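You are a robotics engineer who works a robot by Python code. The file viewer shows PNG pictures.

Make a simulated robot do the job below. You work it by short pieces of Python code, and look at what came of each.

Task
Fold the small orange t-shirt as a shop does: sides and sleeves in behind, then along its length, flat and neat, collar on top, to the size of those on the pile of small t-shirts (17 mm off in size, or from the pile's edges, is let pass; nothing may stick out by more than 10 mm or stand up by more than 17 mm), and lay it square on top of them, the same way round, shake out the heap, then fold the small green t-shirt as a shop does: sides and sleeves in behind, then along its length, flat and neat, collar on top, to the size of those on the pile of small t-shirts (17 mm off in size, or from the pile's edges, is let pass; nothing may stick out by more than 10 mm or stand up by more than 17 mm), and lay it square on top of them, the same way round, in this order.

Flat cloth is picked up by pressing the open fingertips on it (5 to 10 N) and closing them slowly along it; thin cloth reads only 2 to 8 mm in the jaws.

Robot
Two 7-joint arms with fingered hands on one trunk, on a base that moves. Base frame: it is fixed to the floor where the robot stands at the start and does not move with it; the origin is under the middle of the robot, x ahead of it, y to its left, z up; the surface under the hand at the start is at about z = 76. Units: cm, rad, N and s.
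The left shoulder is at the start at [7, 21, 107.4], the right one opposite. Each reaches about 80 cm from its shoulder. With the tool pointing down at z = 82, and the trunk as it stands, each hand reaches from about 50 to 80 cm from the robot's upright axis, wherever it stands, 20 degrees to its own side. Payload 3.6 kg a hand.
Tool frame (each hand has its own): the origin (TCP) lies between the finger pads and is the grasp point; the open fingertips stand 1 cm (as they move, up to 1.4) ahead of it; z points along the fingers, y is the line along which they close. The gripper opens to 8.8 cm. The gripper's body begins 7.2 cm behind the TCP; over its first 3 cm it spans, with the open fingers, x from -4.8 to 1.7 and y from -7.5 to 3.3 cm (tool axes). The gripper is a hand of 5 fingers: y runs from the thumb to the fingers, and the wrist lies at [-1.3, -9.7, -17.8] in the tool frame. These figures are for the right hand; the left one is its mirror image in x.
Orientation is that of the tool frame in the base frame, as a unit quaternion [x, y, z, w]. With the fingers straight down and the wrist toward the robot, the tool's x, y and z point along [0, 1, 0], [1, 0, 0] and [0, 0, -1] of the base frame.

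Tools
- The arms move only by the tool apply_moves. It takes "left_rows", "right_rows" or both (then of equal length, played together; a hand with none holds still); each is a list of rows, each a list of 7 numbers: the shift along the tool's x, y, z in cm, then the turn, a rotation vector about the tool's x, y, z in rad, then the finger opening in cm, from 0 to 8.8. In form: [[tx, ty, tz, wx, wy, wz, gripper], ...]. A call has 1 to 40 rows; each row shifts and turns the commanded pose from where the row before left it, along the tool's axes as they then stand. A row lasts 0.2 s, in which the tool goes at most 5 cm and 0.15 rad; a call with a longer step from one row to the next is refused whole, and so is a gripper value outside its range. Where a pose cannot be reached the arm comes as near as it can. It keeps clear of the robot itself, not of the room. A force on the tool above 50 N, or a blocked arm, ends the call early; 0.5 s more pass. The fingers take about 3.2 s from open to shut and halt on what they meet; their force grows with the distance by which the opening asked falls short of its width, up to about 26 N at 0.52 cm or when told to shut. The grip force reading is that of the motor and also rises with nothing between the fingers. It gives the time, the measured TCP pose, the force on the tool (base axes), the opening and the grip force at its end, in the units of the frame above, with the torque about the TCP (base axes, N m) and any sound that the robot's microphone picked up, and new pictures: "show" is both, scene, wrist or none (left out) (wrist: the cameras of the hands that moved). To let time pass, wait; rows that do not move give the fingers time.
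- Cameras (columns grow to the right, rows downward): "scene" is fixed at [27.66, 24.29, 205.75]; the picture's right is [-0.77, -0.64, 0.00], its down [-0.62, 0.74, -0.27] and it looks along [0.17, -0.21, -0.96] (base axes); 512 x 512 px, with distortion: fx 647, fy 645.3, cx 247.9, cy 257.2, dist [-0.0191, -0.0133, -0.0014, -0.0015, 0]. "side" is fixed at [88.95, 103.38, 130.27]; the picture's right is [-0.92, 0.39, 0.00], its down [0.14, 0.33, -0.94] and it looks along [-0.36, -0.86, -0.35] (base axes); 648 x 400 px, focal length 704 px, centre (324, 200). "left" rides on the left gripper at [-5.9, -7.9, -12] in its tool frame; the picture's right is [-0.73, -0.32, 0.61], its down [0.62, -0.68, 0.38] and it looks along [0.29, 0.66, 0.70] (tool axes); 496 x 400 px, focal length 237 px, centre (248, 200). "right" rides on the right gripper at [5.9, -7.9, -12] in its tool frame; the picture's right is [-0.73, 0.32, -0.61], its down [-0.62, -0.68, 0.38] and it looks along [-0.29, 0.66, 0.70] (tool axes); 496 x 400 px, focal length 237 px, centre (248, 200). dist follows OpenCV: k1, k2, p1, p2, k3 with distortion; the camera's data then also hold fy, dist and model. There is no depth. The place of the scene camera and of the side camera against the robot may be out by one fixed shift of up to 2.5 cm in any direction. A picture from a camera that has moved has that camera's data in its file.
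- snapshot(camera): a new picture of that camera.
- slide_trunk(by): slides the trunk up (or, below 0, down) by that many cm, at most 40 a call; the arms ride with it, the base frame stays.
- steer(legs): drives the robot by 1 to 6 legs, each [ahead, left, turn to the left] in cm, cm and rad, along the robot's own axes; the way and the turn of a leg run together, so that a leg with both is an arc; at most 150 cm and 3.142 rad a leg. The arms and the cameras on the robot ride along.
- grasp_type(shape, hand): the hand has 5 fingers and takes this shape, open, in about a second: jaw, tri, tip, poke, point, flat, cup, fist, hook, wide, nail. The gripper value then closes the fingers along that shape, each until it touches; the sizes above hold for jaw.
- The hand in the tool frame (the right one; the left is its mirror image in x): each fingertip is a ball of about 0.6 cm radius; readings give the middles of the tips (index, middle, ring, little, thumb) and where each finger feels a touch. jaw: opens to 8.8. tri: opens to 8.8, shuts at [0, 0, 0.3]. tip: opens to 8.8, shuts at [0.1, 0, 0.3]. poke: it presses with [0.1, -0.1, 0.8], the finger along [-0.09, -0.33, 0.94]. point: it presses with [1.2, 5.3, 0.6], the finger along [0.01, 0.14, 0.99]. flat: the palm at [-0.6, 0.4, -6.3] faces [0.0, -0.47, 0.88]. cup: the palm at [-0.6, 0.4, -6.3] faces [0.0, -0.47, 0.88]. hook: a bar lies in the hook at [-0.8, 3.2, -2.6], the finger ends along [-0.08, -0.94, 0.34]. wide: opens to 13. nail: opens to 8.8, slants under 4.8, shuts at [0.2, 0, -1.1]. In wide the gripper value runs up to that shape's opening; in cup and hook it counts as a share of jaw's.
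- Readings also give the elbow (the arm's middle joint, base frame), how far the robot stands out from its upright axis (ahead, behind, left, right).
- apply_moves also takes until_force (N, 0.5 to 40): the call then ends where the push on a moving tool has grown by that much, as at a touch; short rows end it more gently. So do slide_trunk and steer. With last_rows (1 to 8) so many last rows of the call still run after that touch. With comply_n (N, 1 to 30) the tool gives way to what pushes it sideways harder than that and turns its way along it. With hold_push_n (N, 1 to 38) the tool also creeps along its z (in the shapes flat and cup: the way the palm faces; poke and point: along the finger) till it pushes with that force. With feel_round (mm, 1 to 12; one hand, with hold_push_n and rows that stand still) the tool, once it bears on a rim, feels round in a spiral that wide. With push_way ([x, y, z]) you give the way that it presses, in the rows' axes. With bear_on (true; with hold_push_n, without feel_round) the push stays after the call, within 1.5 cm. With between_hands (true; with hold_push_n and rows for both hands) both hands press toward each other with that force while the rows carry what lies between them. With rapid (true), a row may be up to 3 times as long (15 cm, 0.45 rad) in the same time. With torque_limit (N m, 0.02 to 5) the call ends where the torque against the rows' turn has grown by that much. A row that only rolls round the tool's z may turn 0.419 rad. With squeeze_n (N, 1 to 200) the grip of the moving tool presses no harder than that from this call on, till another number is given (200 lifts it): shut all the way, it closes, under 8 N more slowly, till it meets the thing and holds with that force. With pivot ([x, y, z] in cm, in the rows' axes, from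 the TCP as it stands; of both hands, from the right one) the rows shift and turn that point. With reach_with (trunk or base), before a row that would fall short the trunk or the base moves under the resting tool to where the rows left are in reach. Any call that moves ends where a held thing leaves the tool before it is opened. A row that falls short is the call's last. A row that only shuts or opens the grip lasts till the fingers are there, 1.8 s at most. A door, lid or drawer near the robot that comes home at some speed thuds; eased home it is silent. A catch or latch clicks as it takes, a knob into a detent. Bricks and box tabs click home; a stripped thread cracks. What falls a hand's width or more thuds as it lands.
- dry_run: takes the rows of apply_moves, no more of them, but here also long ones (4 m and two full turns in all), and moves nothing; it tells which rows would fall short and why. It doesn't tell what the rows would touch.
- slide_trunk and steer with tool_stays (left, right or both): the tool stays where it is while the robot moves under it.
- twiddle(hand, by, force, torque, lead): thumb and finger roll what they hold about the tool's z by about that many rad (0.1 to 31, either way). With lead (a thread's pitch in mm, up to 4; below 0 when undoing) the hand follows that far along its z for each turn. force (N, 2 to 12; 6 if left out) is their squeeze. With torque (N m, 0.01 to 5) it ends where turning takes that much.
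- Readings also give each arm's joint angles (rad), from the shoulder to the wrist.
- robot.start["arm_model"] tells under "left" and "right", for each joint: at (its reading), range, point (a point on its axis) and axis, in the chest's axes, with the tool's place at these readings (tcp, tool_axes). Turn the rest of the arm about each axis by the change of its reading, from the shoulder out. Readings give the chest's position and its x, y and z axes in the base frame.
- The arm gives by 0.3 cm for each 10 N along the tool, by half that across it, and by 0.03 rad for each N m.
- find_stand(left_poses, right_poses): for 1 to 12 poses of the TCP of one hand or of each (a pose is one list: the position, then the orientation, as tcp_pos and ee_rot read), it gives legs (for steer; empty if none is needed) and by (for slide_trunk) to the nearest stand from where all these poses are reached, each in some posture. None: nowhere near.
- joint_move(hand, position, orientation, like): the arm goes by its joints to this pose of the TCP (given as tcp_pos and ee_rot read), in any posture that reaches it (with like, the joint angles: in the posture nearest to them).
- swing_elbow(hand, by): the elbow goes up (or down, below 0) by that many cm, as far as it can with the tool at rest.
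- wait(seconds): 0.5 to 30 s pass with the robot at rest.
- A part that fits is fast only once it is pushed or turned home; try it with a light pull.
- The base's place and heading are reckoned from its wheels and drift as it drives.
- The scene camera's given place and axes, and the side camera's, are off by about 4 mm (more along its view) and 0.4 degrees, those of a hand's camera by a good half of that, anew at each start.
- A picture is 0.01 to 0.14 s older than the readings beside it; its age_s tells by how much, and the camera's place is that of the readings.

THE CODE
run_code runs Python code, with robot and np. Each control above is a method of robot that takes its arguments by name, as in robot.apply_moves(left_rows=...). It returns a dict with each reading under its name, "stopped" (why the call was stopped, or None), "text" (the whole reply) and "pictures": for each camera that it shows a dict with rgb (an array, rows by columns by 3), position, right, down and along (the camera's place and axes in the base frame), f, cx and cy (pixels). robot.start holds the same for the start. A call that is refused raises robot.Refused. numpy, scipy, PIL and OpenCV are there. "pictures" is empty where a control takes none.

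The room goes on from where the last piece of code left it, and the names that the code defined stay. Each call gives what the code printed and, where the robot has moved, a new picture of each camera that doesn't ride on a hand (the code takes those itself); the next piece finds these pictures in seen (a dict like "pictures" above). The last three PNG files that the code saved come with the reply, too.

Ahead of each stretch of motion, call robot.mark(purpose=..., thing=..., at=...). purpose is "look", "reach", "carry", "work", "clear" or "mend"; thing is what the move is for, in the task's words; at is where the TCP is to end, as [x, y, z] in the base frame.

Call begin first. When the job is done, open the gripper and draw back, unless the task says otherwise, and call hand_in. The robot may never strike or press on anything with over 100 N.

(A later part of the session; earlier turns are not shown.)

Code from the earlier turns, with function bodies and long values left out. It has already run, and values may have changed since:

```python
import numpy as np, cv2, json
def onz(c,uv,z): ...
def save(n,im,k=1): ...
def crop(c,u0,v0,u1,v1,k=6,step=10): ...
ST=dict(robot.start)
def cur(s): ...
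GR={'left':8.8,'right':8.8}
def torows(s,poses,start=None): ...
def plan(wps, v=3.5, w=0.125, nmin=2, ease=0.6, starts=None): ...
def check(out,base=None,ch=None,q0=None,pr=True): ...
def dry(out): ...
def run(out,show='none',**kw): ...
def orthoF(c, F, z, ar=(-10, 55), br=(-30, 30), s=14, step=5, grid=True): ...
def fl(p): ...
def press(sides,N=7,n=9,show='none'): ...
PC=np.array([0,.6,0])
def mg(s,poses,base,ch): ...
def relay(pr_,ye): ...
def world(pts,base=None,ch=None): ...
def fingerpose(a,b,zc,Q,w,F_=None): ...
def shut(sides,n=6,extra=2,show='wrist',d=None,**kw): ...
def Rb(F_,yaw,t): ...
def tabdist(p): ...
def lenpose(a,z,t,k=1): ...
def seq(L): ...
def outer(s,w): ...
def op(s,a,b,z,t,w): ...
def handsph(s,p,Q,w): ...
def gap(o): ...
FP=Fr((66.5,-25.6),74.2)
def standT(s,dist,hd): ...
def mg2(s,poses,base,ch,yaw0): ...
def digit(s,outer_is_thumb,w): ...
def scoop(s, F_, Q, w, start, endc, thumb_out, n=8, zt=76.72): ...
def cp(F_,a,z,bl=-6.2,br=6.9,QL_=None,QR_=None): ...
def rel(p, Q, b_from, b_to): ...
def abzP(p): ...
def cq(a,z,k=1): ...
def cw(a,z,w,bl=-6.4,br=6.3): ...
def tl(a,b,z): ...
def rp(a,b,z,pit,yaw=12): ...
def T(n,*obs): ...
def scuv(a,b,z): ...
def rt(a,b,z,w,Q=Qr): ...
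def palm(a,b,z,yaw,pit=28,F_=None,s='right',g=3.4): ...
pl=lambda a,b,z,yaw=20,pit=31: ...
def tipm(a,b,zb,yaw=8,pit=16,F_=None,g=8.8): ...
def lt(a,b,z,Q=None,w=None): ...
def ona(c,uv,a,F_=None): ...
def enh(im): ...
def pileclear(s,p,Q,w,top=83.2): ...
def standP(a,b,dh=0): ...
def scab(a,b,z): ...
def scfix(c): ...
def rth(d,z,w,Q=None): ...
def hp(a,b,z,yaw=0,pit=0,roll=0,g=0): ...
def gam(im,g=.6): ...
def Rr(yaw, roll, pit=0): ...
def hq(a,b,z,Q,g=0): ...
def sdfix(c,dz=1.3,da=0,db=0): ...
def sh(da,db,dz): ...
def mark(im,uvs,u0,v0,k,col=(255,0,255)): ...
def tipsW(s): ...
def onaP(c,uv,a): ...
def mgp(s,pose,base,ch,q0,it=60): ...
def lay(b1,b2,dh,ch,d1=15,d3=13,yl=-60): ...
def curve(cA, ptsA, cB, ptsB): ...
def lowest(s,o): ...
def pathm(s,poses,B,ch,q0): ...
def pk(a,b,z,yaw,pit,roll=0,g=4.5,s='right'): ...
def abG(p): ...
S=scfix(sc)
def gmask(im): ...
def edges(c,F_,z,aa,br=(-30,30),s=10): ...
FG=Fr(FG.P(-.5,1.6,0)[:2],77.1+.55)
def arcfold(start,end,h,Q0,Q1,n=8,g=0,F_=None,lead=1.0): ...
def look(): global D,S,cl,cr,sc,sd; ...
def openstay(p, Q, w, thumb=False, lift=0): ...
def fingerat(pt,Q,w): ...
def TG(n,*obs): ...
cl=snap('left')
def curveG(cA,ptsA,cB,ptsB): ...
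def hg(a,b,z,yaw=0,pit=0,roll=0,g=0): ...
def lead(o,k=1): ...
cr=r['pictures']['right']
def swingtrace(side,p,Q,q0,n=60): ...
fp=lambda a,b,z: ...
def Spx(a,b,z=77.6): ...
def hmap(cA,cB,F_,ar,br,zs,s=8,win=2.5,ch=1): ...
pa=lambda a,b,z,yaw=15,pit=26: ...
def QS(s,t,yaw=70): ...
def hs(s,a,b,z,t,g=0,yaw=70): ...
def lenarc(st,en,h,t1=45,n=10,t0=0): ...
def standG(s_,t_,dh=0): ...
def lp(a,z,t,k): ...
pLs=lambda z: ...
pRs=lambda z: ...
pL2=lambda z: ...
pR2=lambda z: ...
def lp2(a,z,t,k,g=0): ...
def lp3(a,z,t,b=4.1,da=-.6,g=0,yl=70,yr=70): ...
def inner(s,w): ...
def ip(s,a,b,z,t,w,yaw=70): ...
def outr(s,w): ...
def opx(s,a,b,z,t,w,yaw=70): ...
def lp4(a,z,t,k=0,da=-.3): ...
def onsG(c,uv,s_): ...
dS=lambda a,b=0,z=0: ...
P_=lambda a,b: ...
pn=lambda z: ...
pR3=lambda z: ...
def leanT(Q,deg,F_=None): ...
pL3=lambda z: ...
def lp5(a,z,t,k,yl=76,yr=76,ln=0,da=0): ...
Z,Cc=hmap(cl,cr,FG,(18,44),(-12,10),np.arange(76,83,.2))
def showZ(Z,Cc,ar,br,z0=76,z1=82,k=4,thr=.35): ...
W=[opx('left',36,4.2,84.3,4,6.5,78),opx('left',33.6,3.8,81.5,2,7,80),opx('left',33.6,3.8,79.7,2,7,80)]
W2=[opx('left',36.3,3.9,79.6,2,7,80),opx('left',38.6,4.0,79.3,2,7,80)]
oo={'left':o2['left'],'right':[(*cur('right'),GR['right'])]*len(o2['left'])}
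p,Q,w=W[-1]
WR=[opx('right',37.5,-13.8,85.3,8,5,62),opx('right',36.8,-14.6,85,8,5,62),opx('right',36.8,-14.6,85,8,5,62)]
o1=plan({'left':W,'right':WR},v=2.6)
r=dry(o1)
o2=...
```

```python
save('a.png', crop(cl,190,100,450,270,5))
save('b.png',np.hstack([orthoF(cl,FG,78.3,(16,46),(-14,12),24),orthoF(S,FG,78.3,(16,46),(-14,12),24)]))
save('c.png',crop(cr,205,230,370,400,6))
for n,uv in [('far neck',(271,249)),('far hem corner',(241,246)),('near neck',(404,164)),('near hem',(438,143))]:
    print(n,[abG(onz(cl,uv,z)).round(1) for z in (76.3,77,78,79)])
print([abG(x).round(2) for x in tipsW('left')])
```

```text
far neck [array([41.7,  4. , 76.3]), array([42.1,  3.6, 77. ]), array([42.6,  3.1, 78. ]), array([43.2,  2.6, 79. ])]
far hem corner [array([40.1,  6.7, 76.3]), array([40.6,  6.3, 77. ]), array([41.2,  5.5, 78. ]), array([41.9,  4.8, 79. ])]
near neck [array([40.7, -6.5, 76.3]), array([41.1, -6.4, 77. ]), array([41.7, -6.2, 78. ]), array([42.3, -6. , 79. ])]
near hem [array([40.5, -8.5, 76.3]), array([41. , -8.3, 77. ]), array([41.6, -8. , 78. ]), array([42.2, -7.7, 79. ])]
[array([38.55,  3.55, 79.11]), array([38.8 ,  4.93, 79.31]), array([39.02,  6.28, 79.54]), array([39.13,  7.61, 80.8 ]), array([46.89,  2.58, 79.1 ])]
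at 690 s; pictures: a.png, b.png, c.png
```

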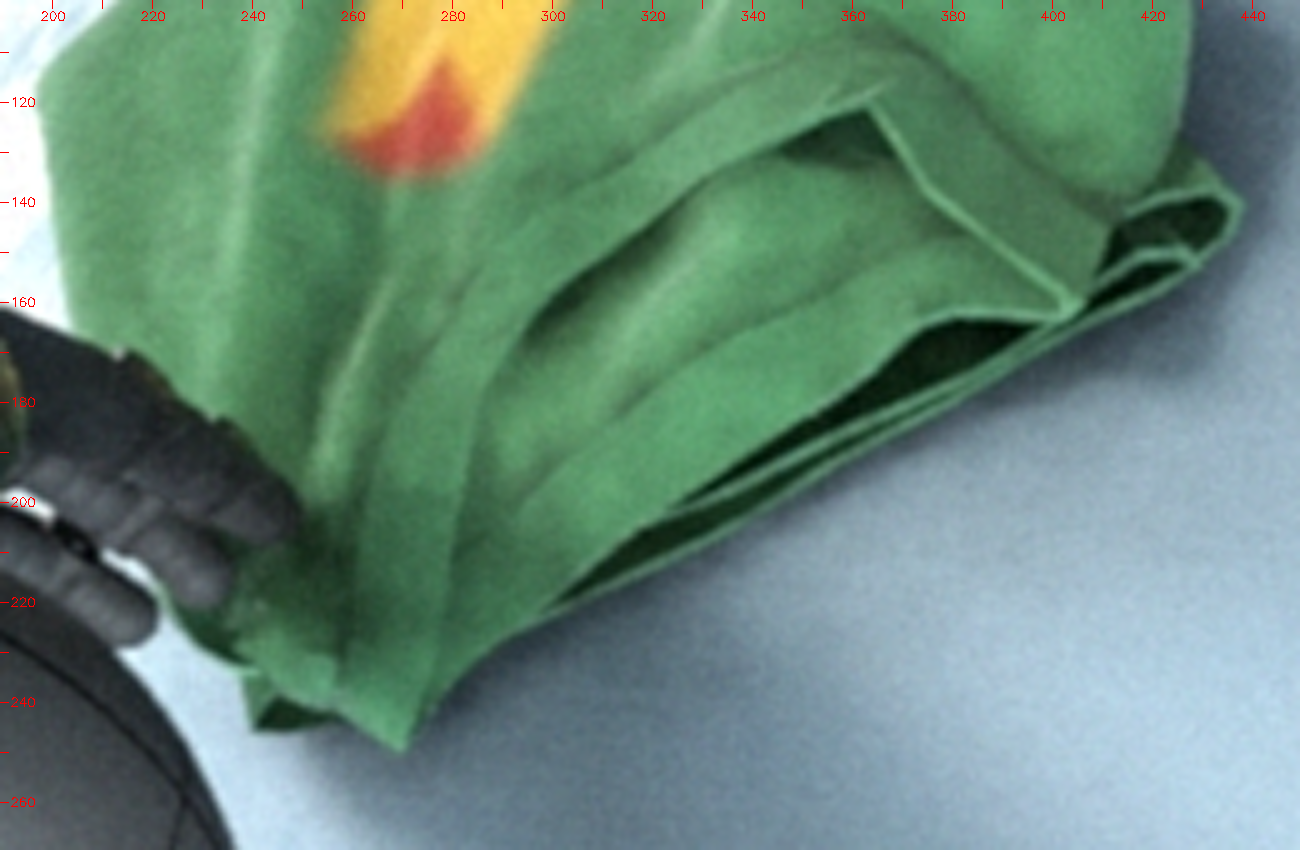

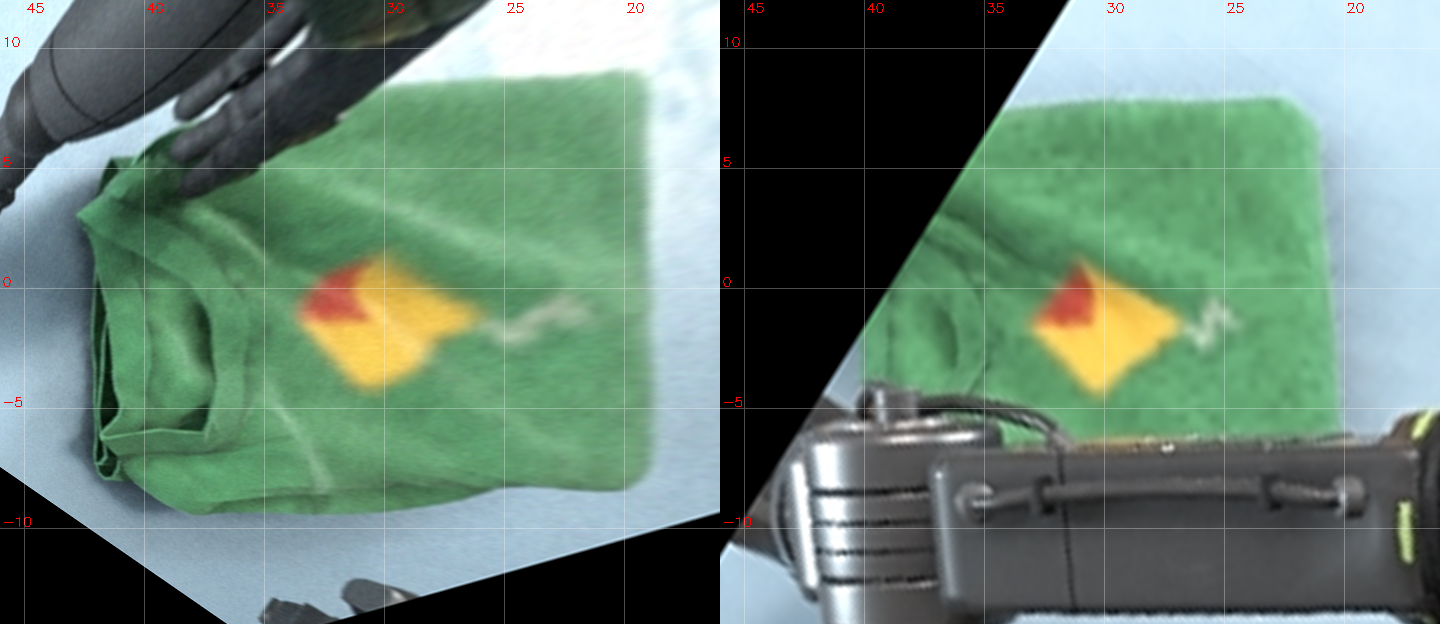

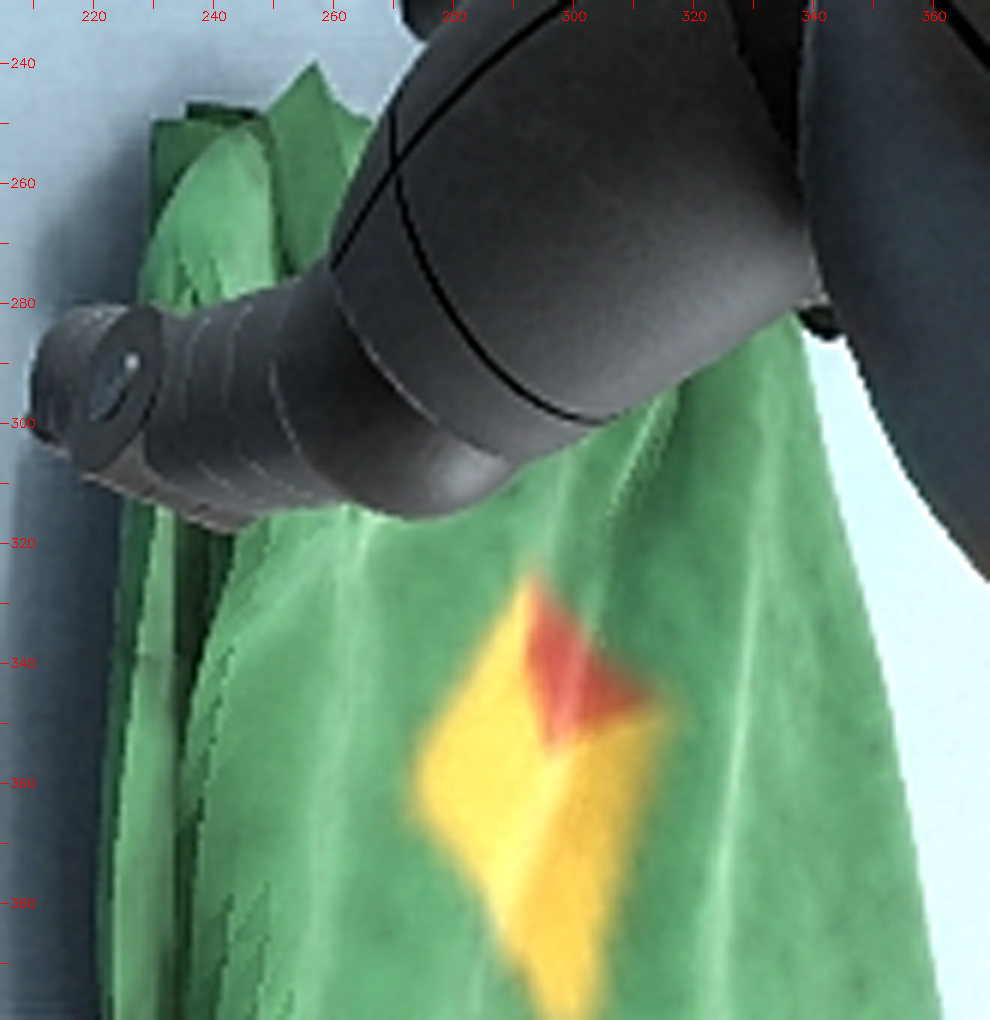

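```python
def QF(F_,s,t,yaw,lean=0): return leanT(Rb(F_,-yaw if s=='left' else yaw,t),lean,F_)
qL=ST['left_joint angles']; qR=ST['right_joint angles']
for a0,ch in [(12,103),(12,107),(16,105),(8,105)]:
    B=standP(a0,-65); print('base',a0,ch)
    for yaw in (60,70,80):
        row=[]
        for t in (20,30):
            for ln in (0,10,20,30):
                Q=QF(FP,'left',t,yaw,ln); m,q=mgp('left',(FP.P(19.5,6.5,85.3),Q),B,ch,qL); row.append(m)
        print(' L',yaw,np.round(row,2))
    for yaw in (65,75,85):
        row=[]
        for t in (20,35):
            for ln in (0,10,20):
                Q=QF(FP,'right',t,yaw,ln); m,q=mgp('right',(FP.P(19.5,-6,85.3),Q),B,ch,qR); row.append(m)
        print(' R',yaw,np.round(row,2))
```

```text
base 12 103
 L 60 [-0.51  0.41  0.54  0.66 -0.78  0.34  0.44  0.51]
 L 70 [-1.89  0.22  0.41  0.52 -2.21 -0.72  0.3   0.38]
 L 80 [-3.39 -1.39  0.27  0.4  -3.7  -2.13 -0.71  0.25]
 R 65 [0.32 0.38 0.4  0.15 0.24 0.27]
 R 75 [0.27 0.37 0.42 0.08 0.22 0.28]
 R 85 [ 0.19  0.33  0.4  -2.31  0.17  0.26]
base 12 107
 L 60 [-0.85  0.43  0.56  0.68 -1.27  0.3   0.43  0.5 ]
 L 70 [-2.3  -0.38  0.42  0.53 -2.71 -1.26  0.22  0.36]
 L 80 [-3.76 -1.76  0.23  0.41 -4.22 -2.78 -1.27  0.18]
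 R 65 [0.34 0.4  0.41 0.16 0.26 0.28]
 R 75 [0.3  0.39 0.43 0.1  0.24 0.29]
 R 85 [ 0.23  0.36  0.42 -2.08  0.19  0.28]
base 16 105
 L 60 [-0.72  0.47  0.61  0.73 -0.94  0.39  0.5   0.57]
 L 70 [-2.1  -0.19  0.46  0.58 -2.37 -0.88  0.34  0.43]
 L 80 [-3.59 -1.58  0.31  0.45 -3.86 -2.31 -0.87  0.29]
 R 65 [0.35 0.4  0.42 0.22 0.28 0.29]
 R 75 [0.31 0.39 0.43 0.17 0.27 0.3 ]
 R 85 [0.24 0.36 0.42 0.09 0.23 0.29]
base 8 105
 L 60 [-0.81  0.37  0.5   0.61 -1.27  0.26  0.37  0.44]
 L 70 [-2.25 -0.34  0.36  0.47 -2.73 -1.26  0.19  0.31]
 L 80 [-3.75 -1.74  0.19  0.35 -4.26 -2.72 -1.27  0.13]
 R 65 [ 0.24  0.34  0.39 -3.22  0.11  0.18]
 R 75 [ 0.19  0.31  0.38 -5.81  0.07  0.17]
 R 85 [ 0.06  0.27  0.35 -7.39 -1.73  0.14]
at 690 s; pictures: none, as the robot has not moved
```

```python
def og(s,a,b,z,t,w,yaw,ln,F_=None):
    F_=F_ or FG; Q=QF(F_,s,t,yaw,ln); return (F_.P(a,b,z)-Q@outr(s,w),Q,w)
for yl,yr,ll,lr in [(80,80,6,0),(80,80,6,5),(75,80,4,0),(75,75,4,2),(70,75,2,0),(70,85,2,0),(80,88,6,3),(72,80,0,0)]:
    o={'left':[og('left',37.3,4.8,78,12,4.8,yl,ll),og('left',37.3,4.8,78,21,2.3,yl,ll),og('left',37.3,4.8,78,30,.8,yl,ll)],
       'right':[og('right',37.4,-7.6,78.1,14.5,4.8,yr,lr),og('right',37.4,-7.6,78.1,25,2.3,yr,lr),og('right',37.4,-7.6,78.1,36,.8,yr,lr)]}
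    print(yl,yr,ll,lr,gap(o).round(1),'low',round(lowest('left',o),2),round(lowest('right',o),2),[round(mgp(s,x,None,None,ST[s+'_joint angles'])[0],2) for s in o for x in o[s]])
B=standP(14,-65)
for yl,yr,ll,lr in [(75,80,20,10),(75,80,20,18),(75,80,25,22),(70,80,18,12),(70,75,18,15),(70,75,25,20)]:
    o={'left':[og('left',0,6,103,10,.8,yl,ll,FP),og('left',10,6,98,20,.8,yl,ll,FP),og('left',18,6,85.5,30,.8,yl,ll,FP),og('left',18,6,85.5,25,4,yl,ll,FP)],
       'right':[og('right',0,-6.4,103,16,.8,yr,lr,FP),og('right',10,-6.4,98,26,.8,yr,lr,FP),og('right',18,-6.4,85.5,36,.8,yr,lr,FP),og('right',18,-6.4,85.5,30,4,yr,lr,FP)]}
    print(yl,yr,ll,lr,gap(o).round(1),[round(mgp(s,x,B,106,ST[s+'_joint angles'])[0],2) for s in o for x in o[s]])
```

```text
80 80 6 0 [3.5 3.5 3.4] low 76.1 75.75 [np.float64(0.41), np.float64(0.37), np.float64(0.31), np.float64(0.44), np.float64(0.35), np.float64(0.26)]
80 80 6 5 [3.5 3.6 3.5] low 76.1 75.77 [np.float64(0.41), np.float64(0.37), np.float64(0.31), np.float64(0.46), np.float64(0.36), np.float64(0.28)]
75 80 4 0 [2.8 2.8 2.7] low 76.12 75.75 [np.float64(0.44), np.float64(0.41), np.float64(0.35), np.float64(0.44), np.float64(0.35), np.float64(0.26)]
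75 75 4 2 [2.9 3.  2.9] low 76.12 75.78 [np.float64(0.44), np.float64(0.41), np.float64(0.35), np.float64(0.45), np.float64(0.36), np.float64(0.27)]
70 75 2 0 [2.2 2.3 2.2] low 76.18 75.76 [np.float64(0.47), np.float64(0.44), np.float64(0.4), np.float64(0.44), np.float64(0.35), np.float64(0.27)]
70 85 2 0 [2.  2.  1.9] low 76.18 75.74 [np.float64(0.47), np.float64(0.44), np.float64(0.4), np.float64(0.42), np.float64(0.34), np.float64(0.25)]
80 88 6 3 [3.1 3.1 3. ] low 76.1 75.73 [np.float64(0.41), np.float64(0.37), np.float64(0.31), np.float64(0.43), np.float64(0.34), np.float64(0.26)]
72 80 0 0 [2.6 2.6 2.4] low 76.23 75.75 [np.float64(0.42), np.float64(0.4), np.float64(0.36), np.float64(0.44), np.float64(0.35), np.float64(0.26)]
75 80 20 10 [1.5 2.2 2.9 2.5] [np.float64(-1.55), np.float64(0.41), np.float64(0.26), np.float64(0.33), np.float64(0.24), np.float64(0.26), np.float64(0.24), np.float64(0.29)]
75 80 20 18 [1.6 2.3 3.1 2.7] [np.float64(-1.55), np.float64(0.41), np.float64(0.26), np.float64(0.33), np.float64(0.32), np.float64(0.32), np.float64(0.28), np.float64(0.33)]
75 80 25 22 [1.5 2.3 3.2 2.6] [np.float64(-0.46), np.float64(0.47), np.float64(0.32), np.float64(0.38), np.float64(0.35), np.float64(0.34), np.float64(0.29), np.float64(0.34)]
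70 80 18 12 [0.9 1.5 2.2 1.9] [np.float64(-1.3), np.float64(0.45), np.float64(0.33), np.float64(0.39), np.float64(0.26), np.float64(0.28), np.float64(0.25), np.float64(0.3)]
70 75 18 15 [1.  1.7 2.3 1.9] [np.float64(-1.3), np.float64(0.45), np.float64(0.33), np.float64(0.39), np.float64(0.31), np.float64(0.31), np.float64(0.28), np.float64(0.33)]
70 75 25 20 [0.7 1.5 2.4 1.8] [np.float64(0.21), np.float64(0.54), np.float64(0.39), np.float64(0.45), np.float64(0.35), np.float64(0.34), np.float64(0.29), np.float64(0.34)]
at 690 s; pictures: none, as the robot has not moved
```

```python
for a0 in (7,9,11):
  for ch in (103,107,111):
    B=standP(a0,-65)
    for yl,yr,ll,lr in [(76,80,24,18)]:
        o={'left':[og('left',1,6,102,14,.8,yl,ll,FP),og('left',10,6,98,22,.8,yl,ll,FP),og('left',18,6,85.5,30,.8,yl,ll,FP),og('left',21,6,85.5,25,4,yl,ll,FP)],
           'right':[og('right',1,-6.4,102,18,.8,yr,lr,FP),og('right',10,-6.4,98,26,.8,yr,lr,FP),og('right',18,-6.4,85.5,33,.8,yr,lr,FP),og('right',21,-6.4,85.5,28,4,yr,lr,FP)]}
        print(a0,ch,gap(o).round(1),fl(np.round([mgp(s,x,B,ch,ST[s+'_joint angles'])[0] for s in o for x in o[s]],2)))
YL,YR=76,80
WL=[og('left',39.0,4.1,80.8,4,6.3,79,1),og('left',38.0,4.6,81.0,8,5.4,77,3),og('left',37.3,4.9,80.3,12,4.9,YL,5),og('left',37.3,4.9,78.9,12,4.9,YL,5)]
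WR=[og('right',37.0,-12.5,84.3,10,4.9,68,0),og('right',37.3,-9.2,82.5,13,4.9,76,1),og('right',37.4,-7.7,80.6,14.5,4.9,YR,2),og('right',37.4,-7.7,79.0,14.5,4.9,YR,2)]
o=plan({'left':WL,'right':WR},v=2.2); print(gap(o).round(1)); r=dry(o)
for s,Wp in (('left',WL[-1]),('right',WR[-1])):
    p,Q,w=Wp; m=-1 if s=='left' else 1
    print(s,[fl(abG(p+Q@np.array(x)).round(2)) for x in [[.5*m,w/2+.6,.4],[-.9*m,w/2+.6,.3],[-2.3*m,w/2+.6,0],[0,-w/2-.7,.2]]])
```

```text
7 103 [2.1 2.8 3.5 2.8] [0.39, 0.35, 0.2, 0.2, 0.31, 0.29, 0.15, 0.03]
7 107 [2.1 2.8 3.5 2.8] [0.44, 0.38, 0.13, 0.16, 0.35, 0.32, 0.16, 0.02]
7 111 [2.1 2.8 3.5 2.8] [0.49, 0.4, -0.96, -0.7, 0.38, 0.34, 0.15, -1.15]
9 103 [2.1 2.8 3.5 2.8] [0.37, 0.37, 0.24, 0.24, 0.3, 0.29, 0.23, 0.13]
9 107 [2.1 2.8 3.5 2.8] [0.42, 0.4, 0.19, 0.22, 0.34, 0.32, 0.23, 0.13]
9 111 [2.1 2.8 3.5 2.8] [0.45, 0.42, -0.76, -0.4, 0.37, 0.34, 0.23, 0.11]
11 103 [2.1 2.8 3.5 2.8] [0.26, 0.39, 0.27, 0.28, 0.3, 0.3, 0.28, 0.21]
11 107 [2.1 2.8 3.5 2.8] [0.35, 0.42, 0.24, 0.27, 0.34, 0.32, 0.29, 0.21]
11 111 [2.1 2.8 3.5 2.8] [0.38, 0.44, -0.62, 0.16, 0.37, 0.35, 0.3, 0.2]
[5.8 5.8 5.2 3.9 3.  2.9 2.9]
every row is in reach
left fingertips at the last pose, as now bent (base frame): [[78.5, 40.2, 79.1], [79.9, 40.2, 79.2], [81.3, 40.4, 79.6], [82.6, 40.6, 80.9], [78.8, 48.3, 77.5]]
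right fingertips at the last pose, as now bent (base frame): [[68.5, 49.5, 77.4], [69.9, 49.1, 77.5], [71.2, 48.7, 78.0], [72.5, 48.6, 79.0], [66.7, 43.9, 79.1]]
left [[37.17, 4.42, 78.81], [37.52, 5.77, 78.96], [37.91, 7.11, 79.3], [43.21, 3.5, 77.65]]
right [[43.26, -7.08, 77.35], [43.05, -5.7, 77.56], [42.89, -4.34, 77.95], [37.32, -7.72, 79.07]]
at 695 s; pictures: scene, side
```

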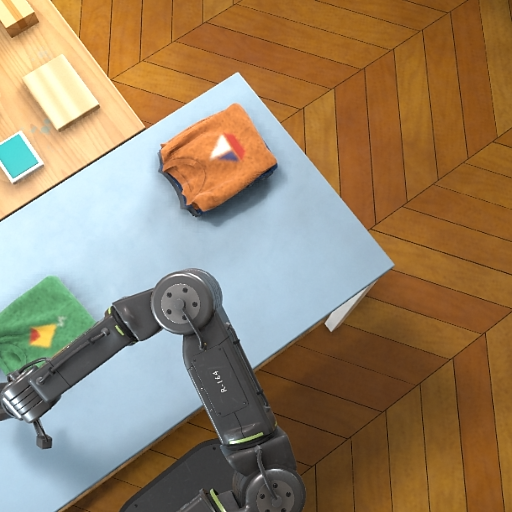

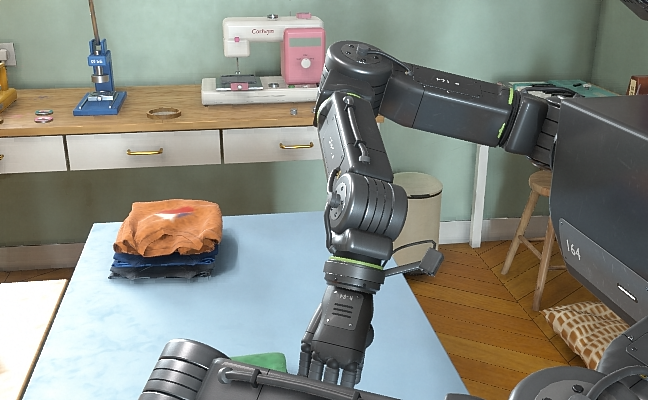

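```python
WL=[og('left',39.0,4.1,80.9,4,6.6,79,1),og('left',38.0,4.5,81.2,8,5.8,77,3),og('left',37.3,4.85,80.4,11.5,5.3,YL,5),og('left',37.3,4.85,78.6,11.5,5.3,YL,5)]
WR=[og('right',37.0,-12.5,84.3,10,4.9,68,0),og('right',37.3,-9.2,82.5,13,4.9,76,0),og('right',37.4,-7.7,80.6,14.5,4.9,YR,0),og('right',37.4,-7.7,78.8,14.5,4.9,YR,0)]
o=plan({'left':WL,'right':WR},v=1.7); r=dry(o)
if 'short' not in r['text'][:80] and gap(o).min()>1.2:
    robot.mark(purpose='reach',thing='small green t-shirt (both corners at the collar end)',at=fl(WR[-1][0]))
    run(o); look()
    for s in ('left','right'): print(s,[fl(abG(x).round(2)) for x in tipsW(s)],[ (k,v) for k,v in ST.items() if k.startswith(s) and 'touch' in k])
    save('a.png',cl['rgb'],2); save('b.png',cr['rgb'],2)
```

```text
every row is in reach
left fingertips at the last pose, as now bent (base frame): [[78.5, 40.4, 78.7], [79.9, 40.4, 78.9], [81.3, 40.5, 79.2], [82.5, 40.7, 80.5], [78.8, 48.5, 77.2]]
right fingertips at the last pose, as now bent (base frame): [[68.5, 49.5, 77.2], [69.8, 49.1, 77.2], [71.1, 48.7, 77.6], [72.5, 48.6, 78.6], [66.7, 43.9, 78.9]]
t=701.3 stopped=None base=[16.5, 50.64, -0.201] chest=[17.16, 50.53, 104.63]
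  left [78.89, 44.51, 78.22] F [-0.4, -1.0, 0.6] w 5.25 gf 0.0 q [ 1.23  0.5  -1.29  1.13  1.93 -0.94 -1.01]
  right [67.85, 46.87, 78.31] F [0.1, -0.4, -0.4] w 4.91 gf 0.1 q [ 1.65  0.18 -1.89  1.44  1.72 -0.89 -0.18]
left [[37.19, 4.45, 78.6], [37.51, 5.75, 78.66], [37.83, 7.16, 79.01], [38.19, 8.37, 80.07], [43.54, 3.38, 77.42]] [('left_touch', [[-0.67, 1.18, 1.02], [0.62, 0.85, 1.03], None, None, None])]
right [[43.33, -7.09, 77.19], [43.19, -5.7, 77.34], [42.98, -4.38, 77.67], [43.19, -3.06, 78.58], [37.4, -7.61, 78.96]] [('right_touch', [None, None, None, None, [0.33, -3.39, 0.9]])]
at 701 s; pictures: scene, side, a.png, b.png
```

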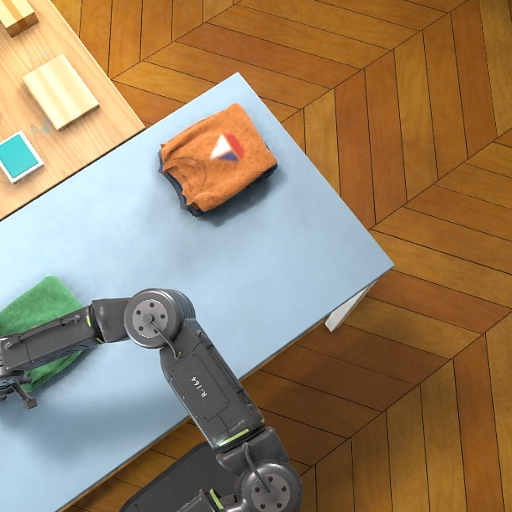

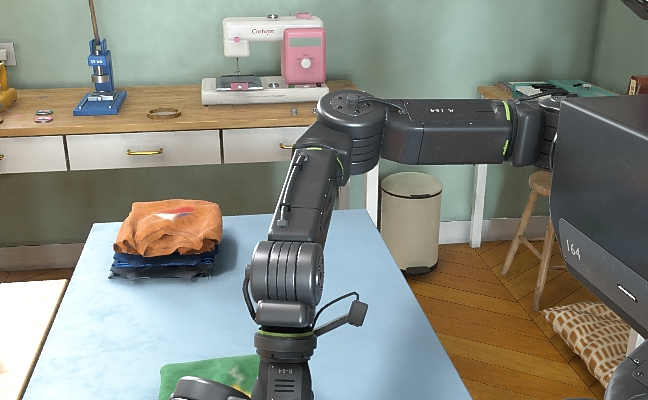

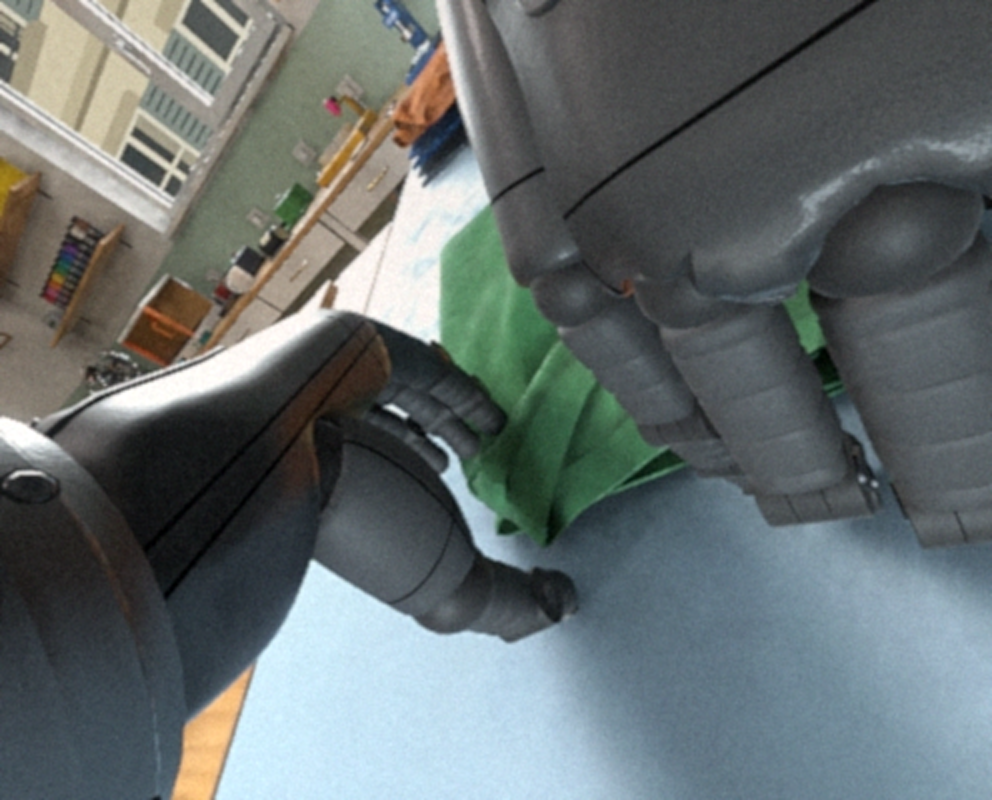

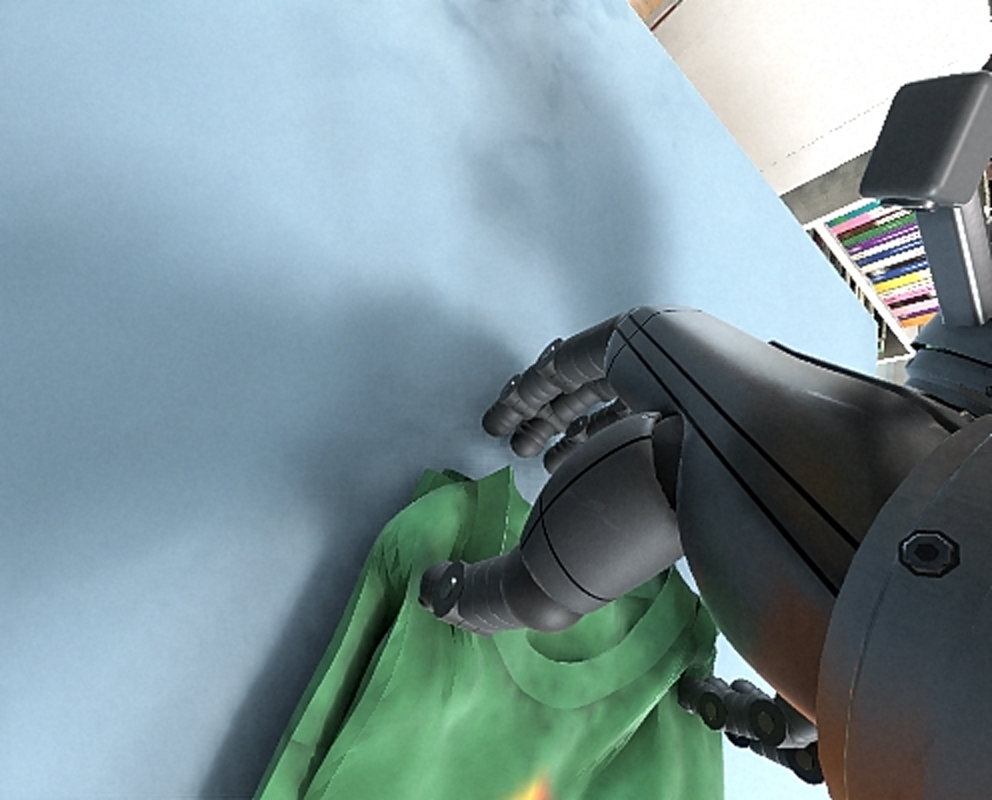

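```python
robot.mark(purpose='reach',thing='small green t-shirt (both corners at the collar end)',at=fl(cur('right')[0]-[0,0,.8]))
press(['left','right'],N=5,n=7)
look()
for s in ('left','right'): print(s,[fl(abG(x).round(2)) for x in tipsW(s)],ST[s+'_touch'])
save('a.png',crop(cl,200,150,400,340,5)); save('b.png',crop(cr,150,180,400,400,4))
```

```text
t=702.9 stopped=None base=[16.5, 50.64, -0.201] chest=[16.99, 50.57, 104.65]
  left [78.83, 44.39, 77.66] F [-0.3, 0.6, 6.1] w 5.25 gf 0.1 q [ 1.22  0.49 -1.29  1.11  1.92 -0.94 -1.02]
  right [67.8, 46.71, 77.75] F [0.0, 1.0, 6.0] w 4.86 gf 0.1 q [ 1.63  0.19 -1.89  1.43  1.71 -0.87 -0.19]
left [[37.06, 4.42, 78.02], [37.39, 5.72, 78.09], [37.7, 7.13, 78.44], [38.06, 8.34, 79.5], [43.42, 3.34, 76.87]] [None, None, None, None, [-0.23, -3.74, 0.97]]
right [[43.07, -7.09, 76.67], [43.03, -5.71, 76.81], [42.82, -4.39, 77.15], [43.03, -3.08, 78.06], [37.23, -7.62, 78.38]] [[0.76, 3.25, 0.99], None, None, None, None]
at 706 s; pictures: scene, side, a.png, b.png
```

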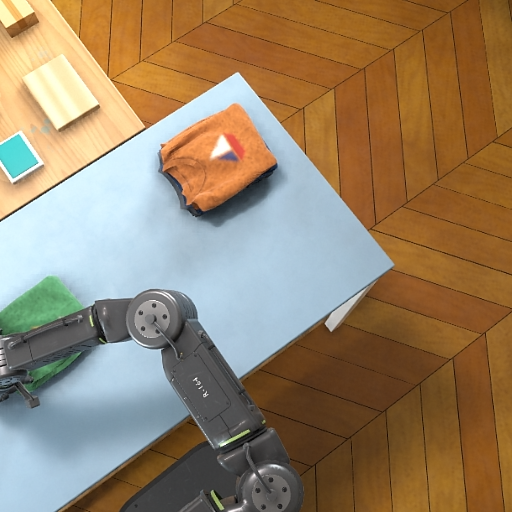

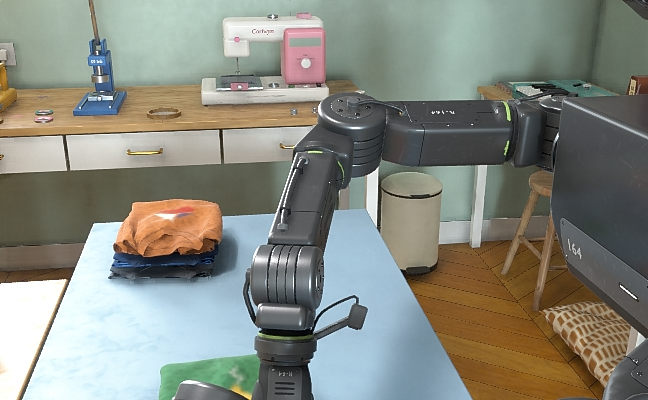

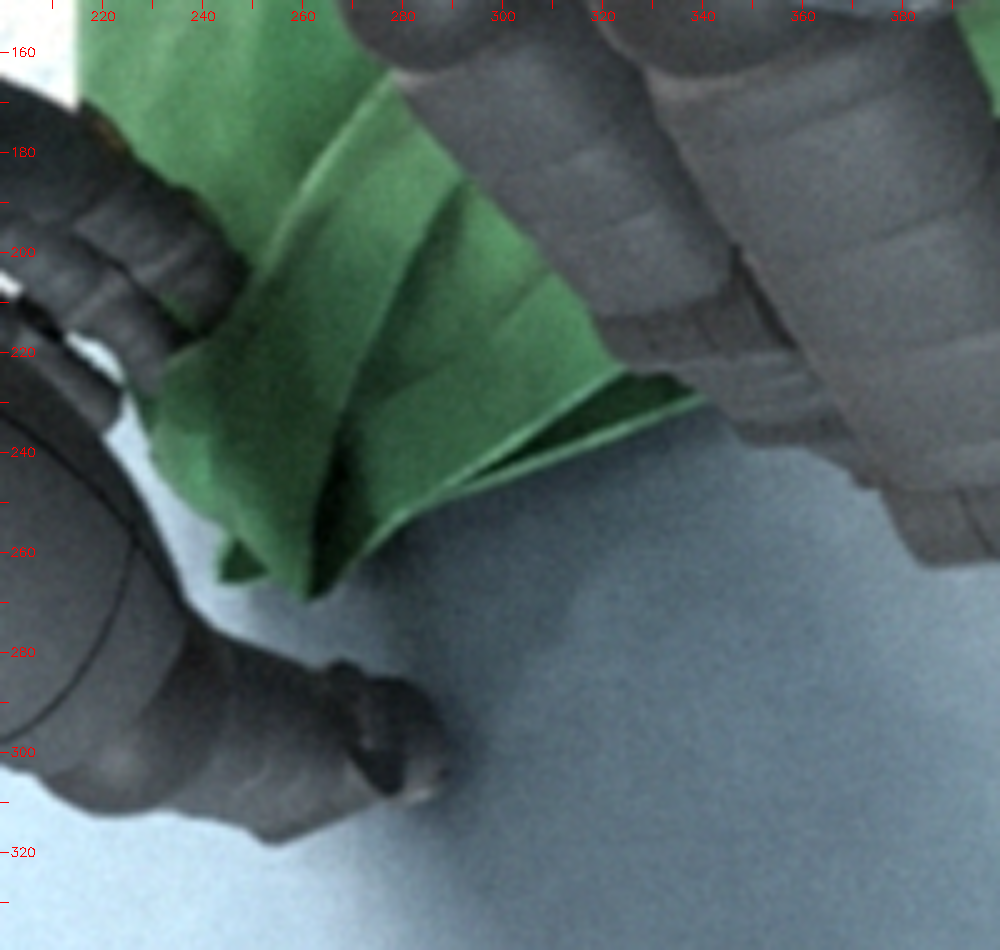

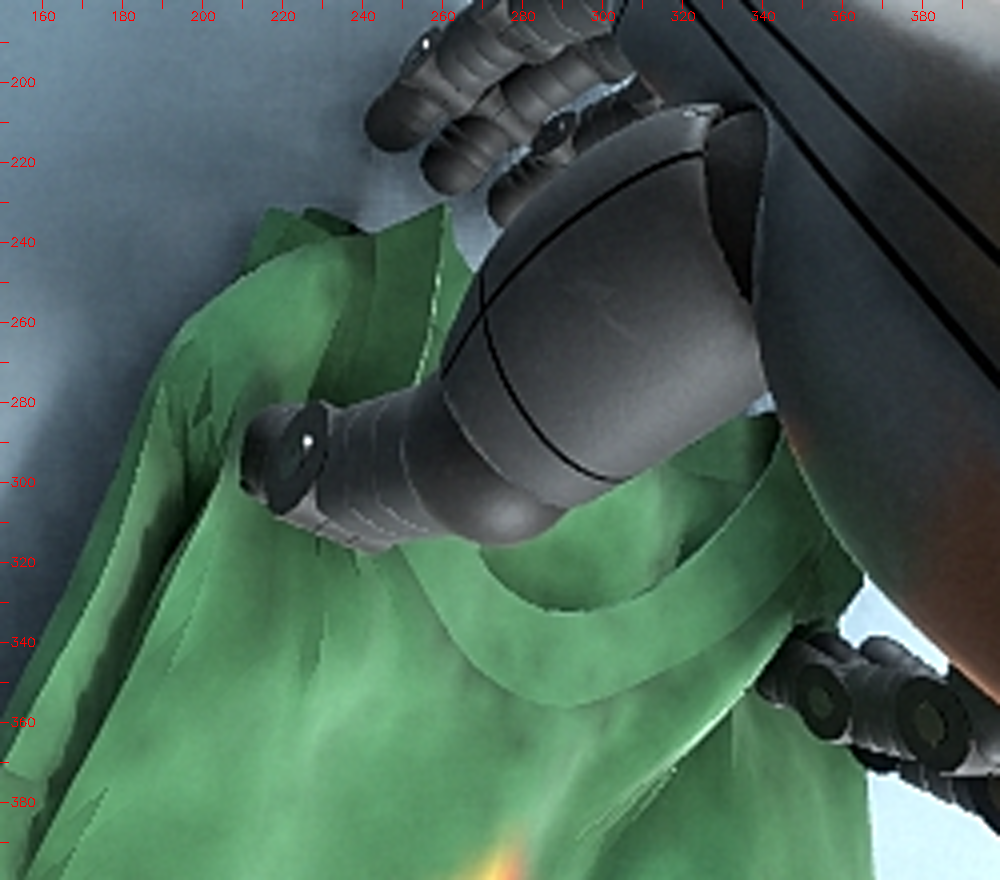

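```python
def rollscoop(s,tw,tt,yaw,ln,n=13):
    p,Q=cur(s); w0=GR[s]; O0=p+Q@inner(s,w0); I0=p+Q@outr(s,w0); L=[]
    for i in range(1,n+1):
        g=w0*(1-i/n); we=max(g,.7); t=np.interp(-we,[-w0]+[-x for x in tw],tt); Qn=QF(FG,s,t,yaw,ln)
        pI=I0-Qn@outr(s,we); zO=(pI+Qn@inner(s,we))[2]
        zt=O0[2]-.08+np.interp(we,[.7,1.5],[.25,0]); pn=pI+[0,0,zt-zO]
        L.append((pn,Qn,g))
    return L+[L[-1]]*3
o={'left':rollscoop('left',[3,1.6,.7],[11.5,15,22,29],YL,5),'right':rollscoop('right',[3,1.7,.7],[14.5,20,28,35],YR,0)}
for s in o:
    print(s,[fl(np.r_[abG(p+Q@outr(s,max(g,.7)))[[0,2]],abG(p+Q@inner(s,max(g,.7)))[[0,2]]].round(2)) for p,Q,g in o[s][:13:2]])
print(gap(o).round(1)); r=dry(o)
print(np.round(np.array(torows('right',o['right']))[:3],2))
if 'short' not in r['text'][:80] and gap(o).min()>1.2:
    robot.mark(purpose='reach',thing='small green t-shirt (pinch both halves at the collar end)',at=fl(o['right'][-1][0]))
    run(o); look()
    for s in ('left','right'): print(s,[fl(abG(x).round(2)) for x in tipsW(s)],ST[s+'_touch'])
    save('a.png',crop(cl,180,130,400,340,5)); save('b.png',crop(cr,150,160,400,400,4))
```

```text
left [[37.19, 77.96, 42.99, 76.67], [37.19, 77.88, 42.19, 76.67], [37.19, 77.77, 41.4, 76.67], [37.19, 77.74, 40.58, 76.67], [37.19, 77.67, 39.77, 76.67], [37.19, 77.77, 38.95, 76.88], [37.19, 77.78, 38.84, 76.92]]
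right [[37.28, 78.21, 42.69, 76.62], [37.28, 78.19, 41.91, 76.62], [37.28, 78.11, 41.15, 76.62], [37.28, 78.11, 40.35, 76.62], [37.28, 78.0, 39.56, 76.62], [37.28, 78.01, 38.82, 76.85], [37.28, 78.01, 38.77, 76.87]]
[2.9 2.9 2.8 2.8 2.7 2.6 2.6 2.6 2.6 2.7 2.8 2.9 2.9 2.9 2.9 2.9]
every row is in reach
left fingertips at the last pose, as now bent (base frame): [[78.5, 39.0, 78.8], [79.9, 39.0, 78.7], [81.3, 39.1, 78.9], [82.6, 39.5, 79.9], [78.9, 44.8, 75.6]]
right fingertips at the last pose, as now bent (base frame): [[67.6, 46.9, 75.5], [68.9, 46.5, 75.6], [70.2, 46.2, 75.9], [71.6, 46.4, 76.8], [66.0, 42.2, 79.1]]
[[ 0.   -0.18  0.1   0.03 -0.    0.    4.52]
 [ 0.   -0.18  0.05  0.02 -0.   -0.    4.15]
 [ 0.   -0.18  0.06  0.02 -0.    0.    3.77]]
t=711.4 stopped=None base=[16.5, 50.64, -0.201] chest=[17.11, 50.56, 104.63]
  left [78.91, 42.05, 77.38] F [-0.7, -0.8, 3.0] w 0.68 gf 26.0 q [ 1.05  0.41 -1.06  0.94  2.15 -0.98 -1.33]
  right [67.09, 44.73, 77.64] F [1.9, -0.7, 2.3] w 0.44 gf 26.1 q [ 1.69  0.   -1.97  1.29  1.7  -1.17 -0.15]
left [[36.85, 4.89, 77.68], [37.25, 5.96, 77.63], [38.02, 7.08, 77.51], [38.7, 8.28, 78.49], [38.05, 4.6, 77.51]] [None, None, None, None, [-0.23, -3.74, 0.97]]
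right [[38.79, -7.86, 76.65], [38.52, -6.28, 77.04], [38.22, -5.02, 77.63], [38.67, -3.86, 78.54], [37.93, -7.76, 77.85]] [[0.76, 3.25, 0.99], None, None, None, None]
at 712 s; pictures: scene, side, a.png, b.png
```

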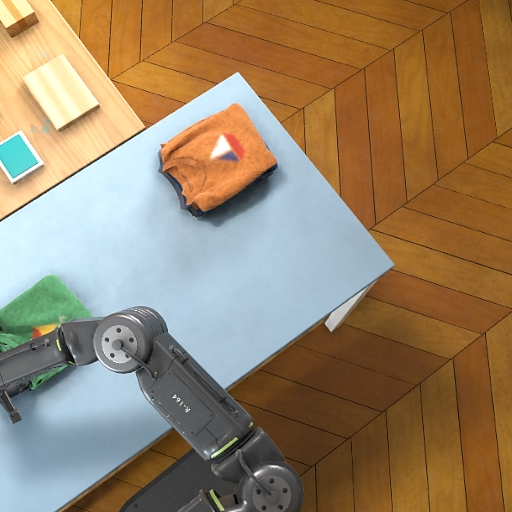

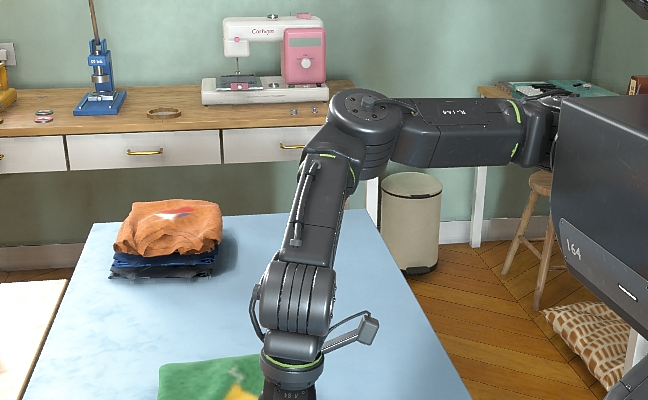

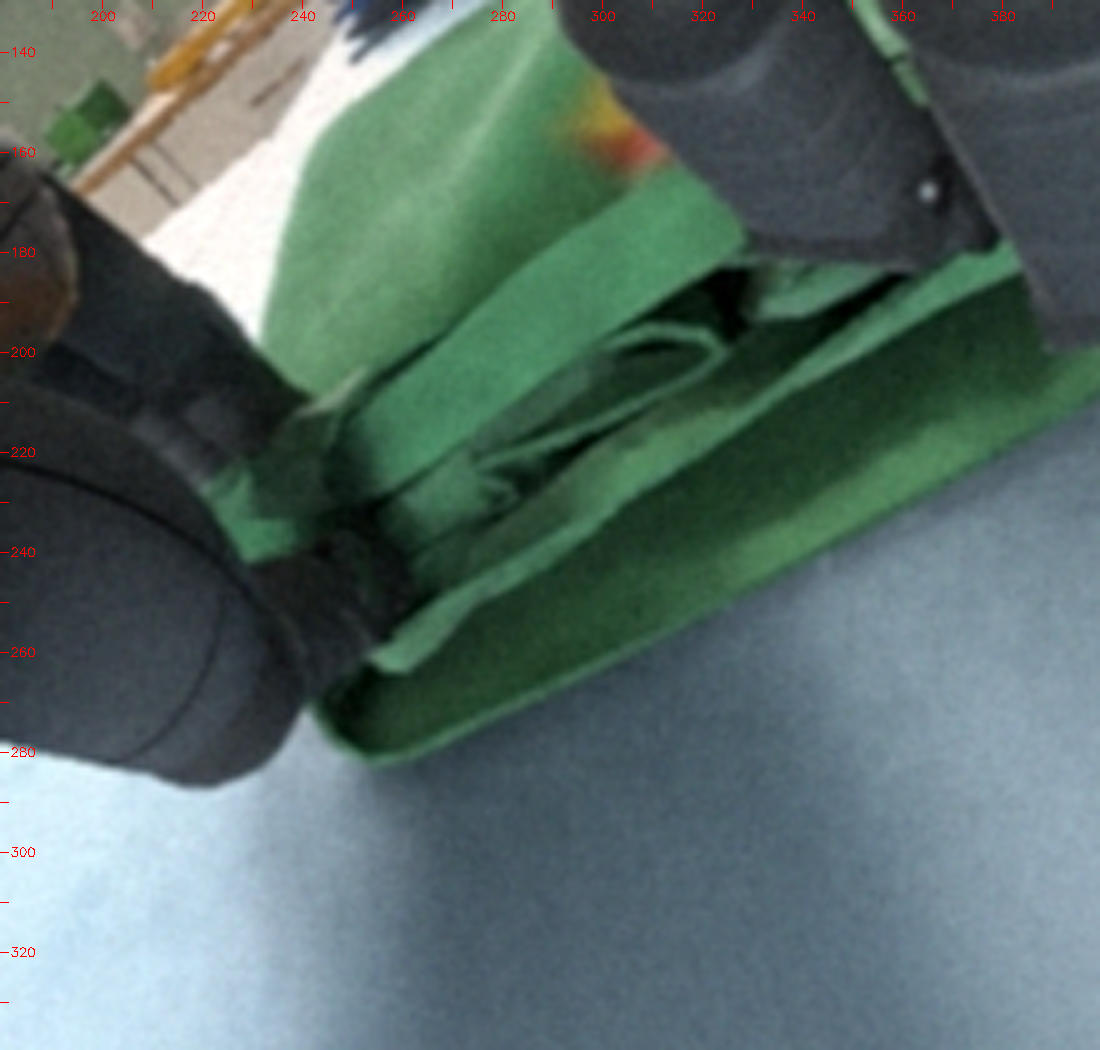

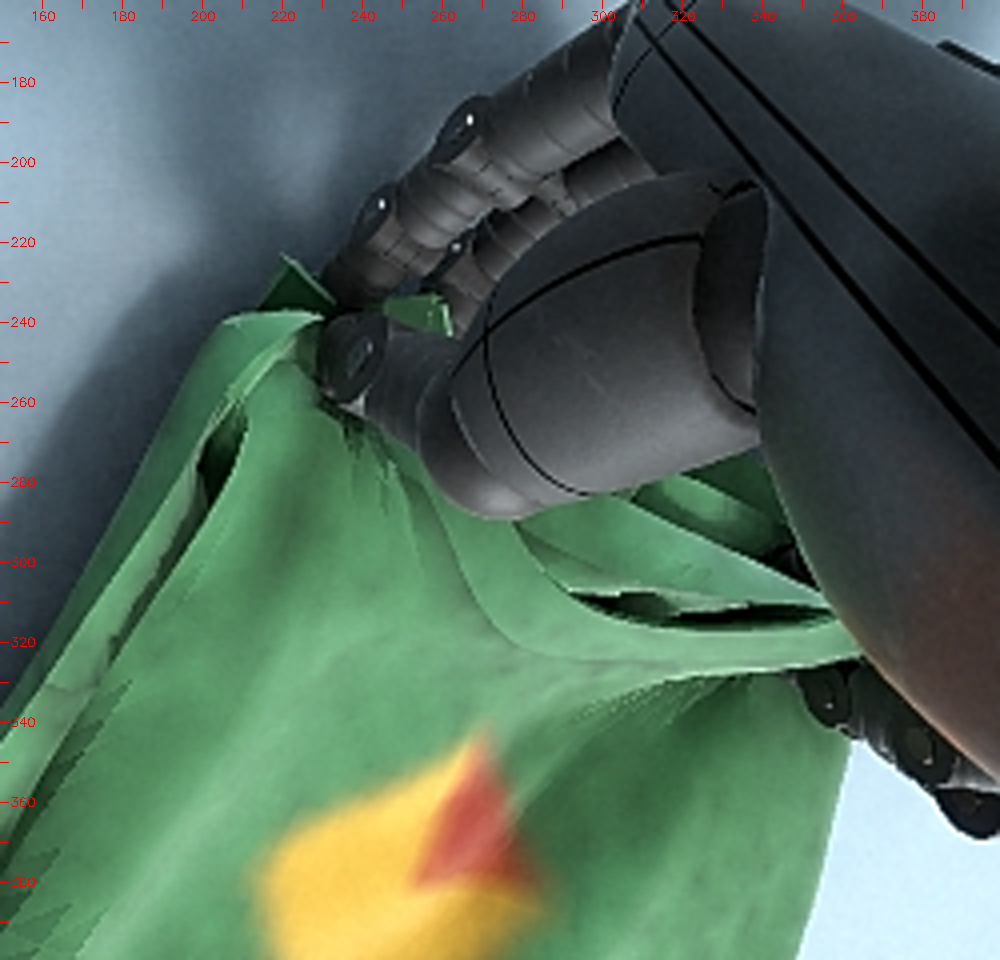

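```python
G0={s:cur(s) for s in ('left','right')}
o=plan({s:[(cur(s)[0]+dS(-.5,0,3.5),cur(s)[1],0)] for s in ('left','right')},v=1.0)
robot.mark(purpose='carry',thing='small green t-shirt',at=fl(o['right'][-1][0]))
run(o); look()
save('a.png',crop(cl,180,130,440,400,4)); save('b.png',crop(cr,120,160,400,400,4))
```

```text
t=713.8 stopped=None base=[16.5, 50.64, -0.201] chest=[17.16, 50.54, 104.66]
  left [78.85, 41.56, 80.88] F [-0.1, -1.1, 1.2] w 0.65 gf 25.9 q [ 1.1   0.44 -1.06  1.03  2.12 -0.98 -1.23]
  right [66.97, 44.23, 81.02] F [0.3, -0.6, -1.8] w 0.31 gf 25.6 q [ 1.76  0.03 -1.95  1.33  1.75 -1.21 -0.16]
at 716 s; pictures: scene, side, a.png, b.png
```

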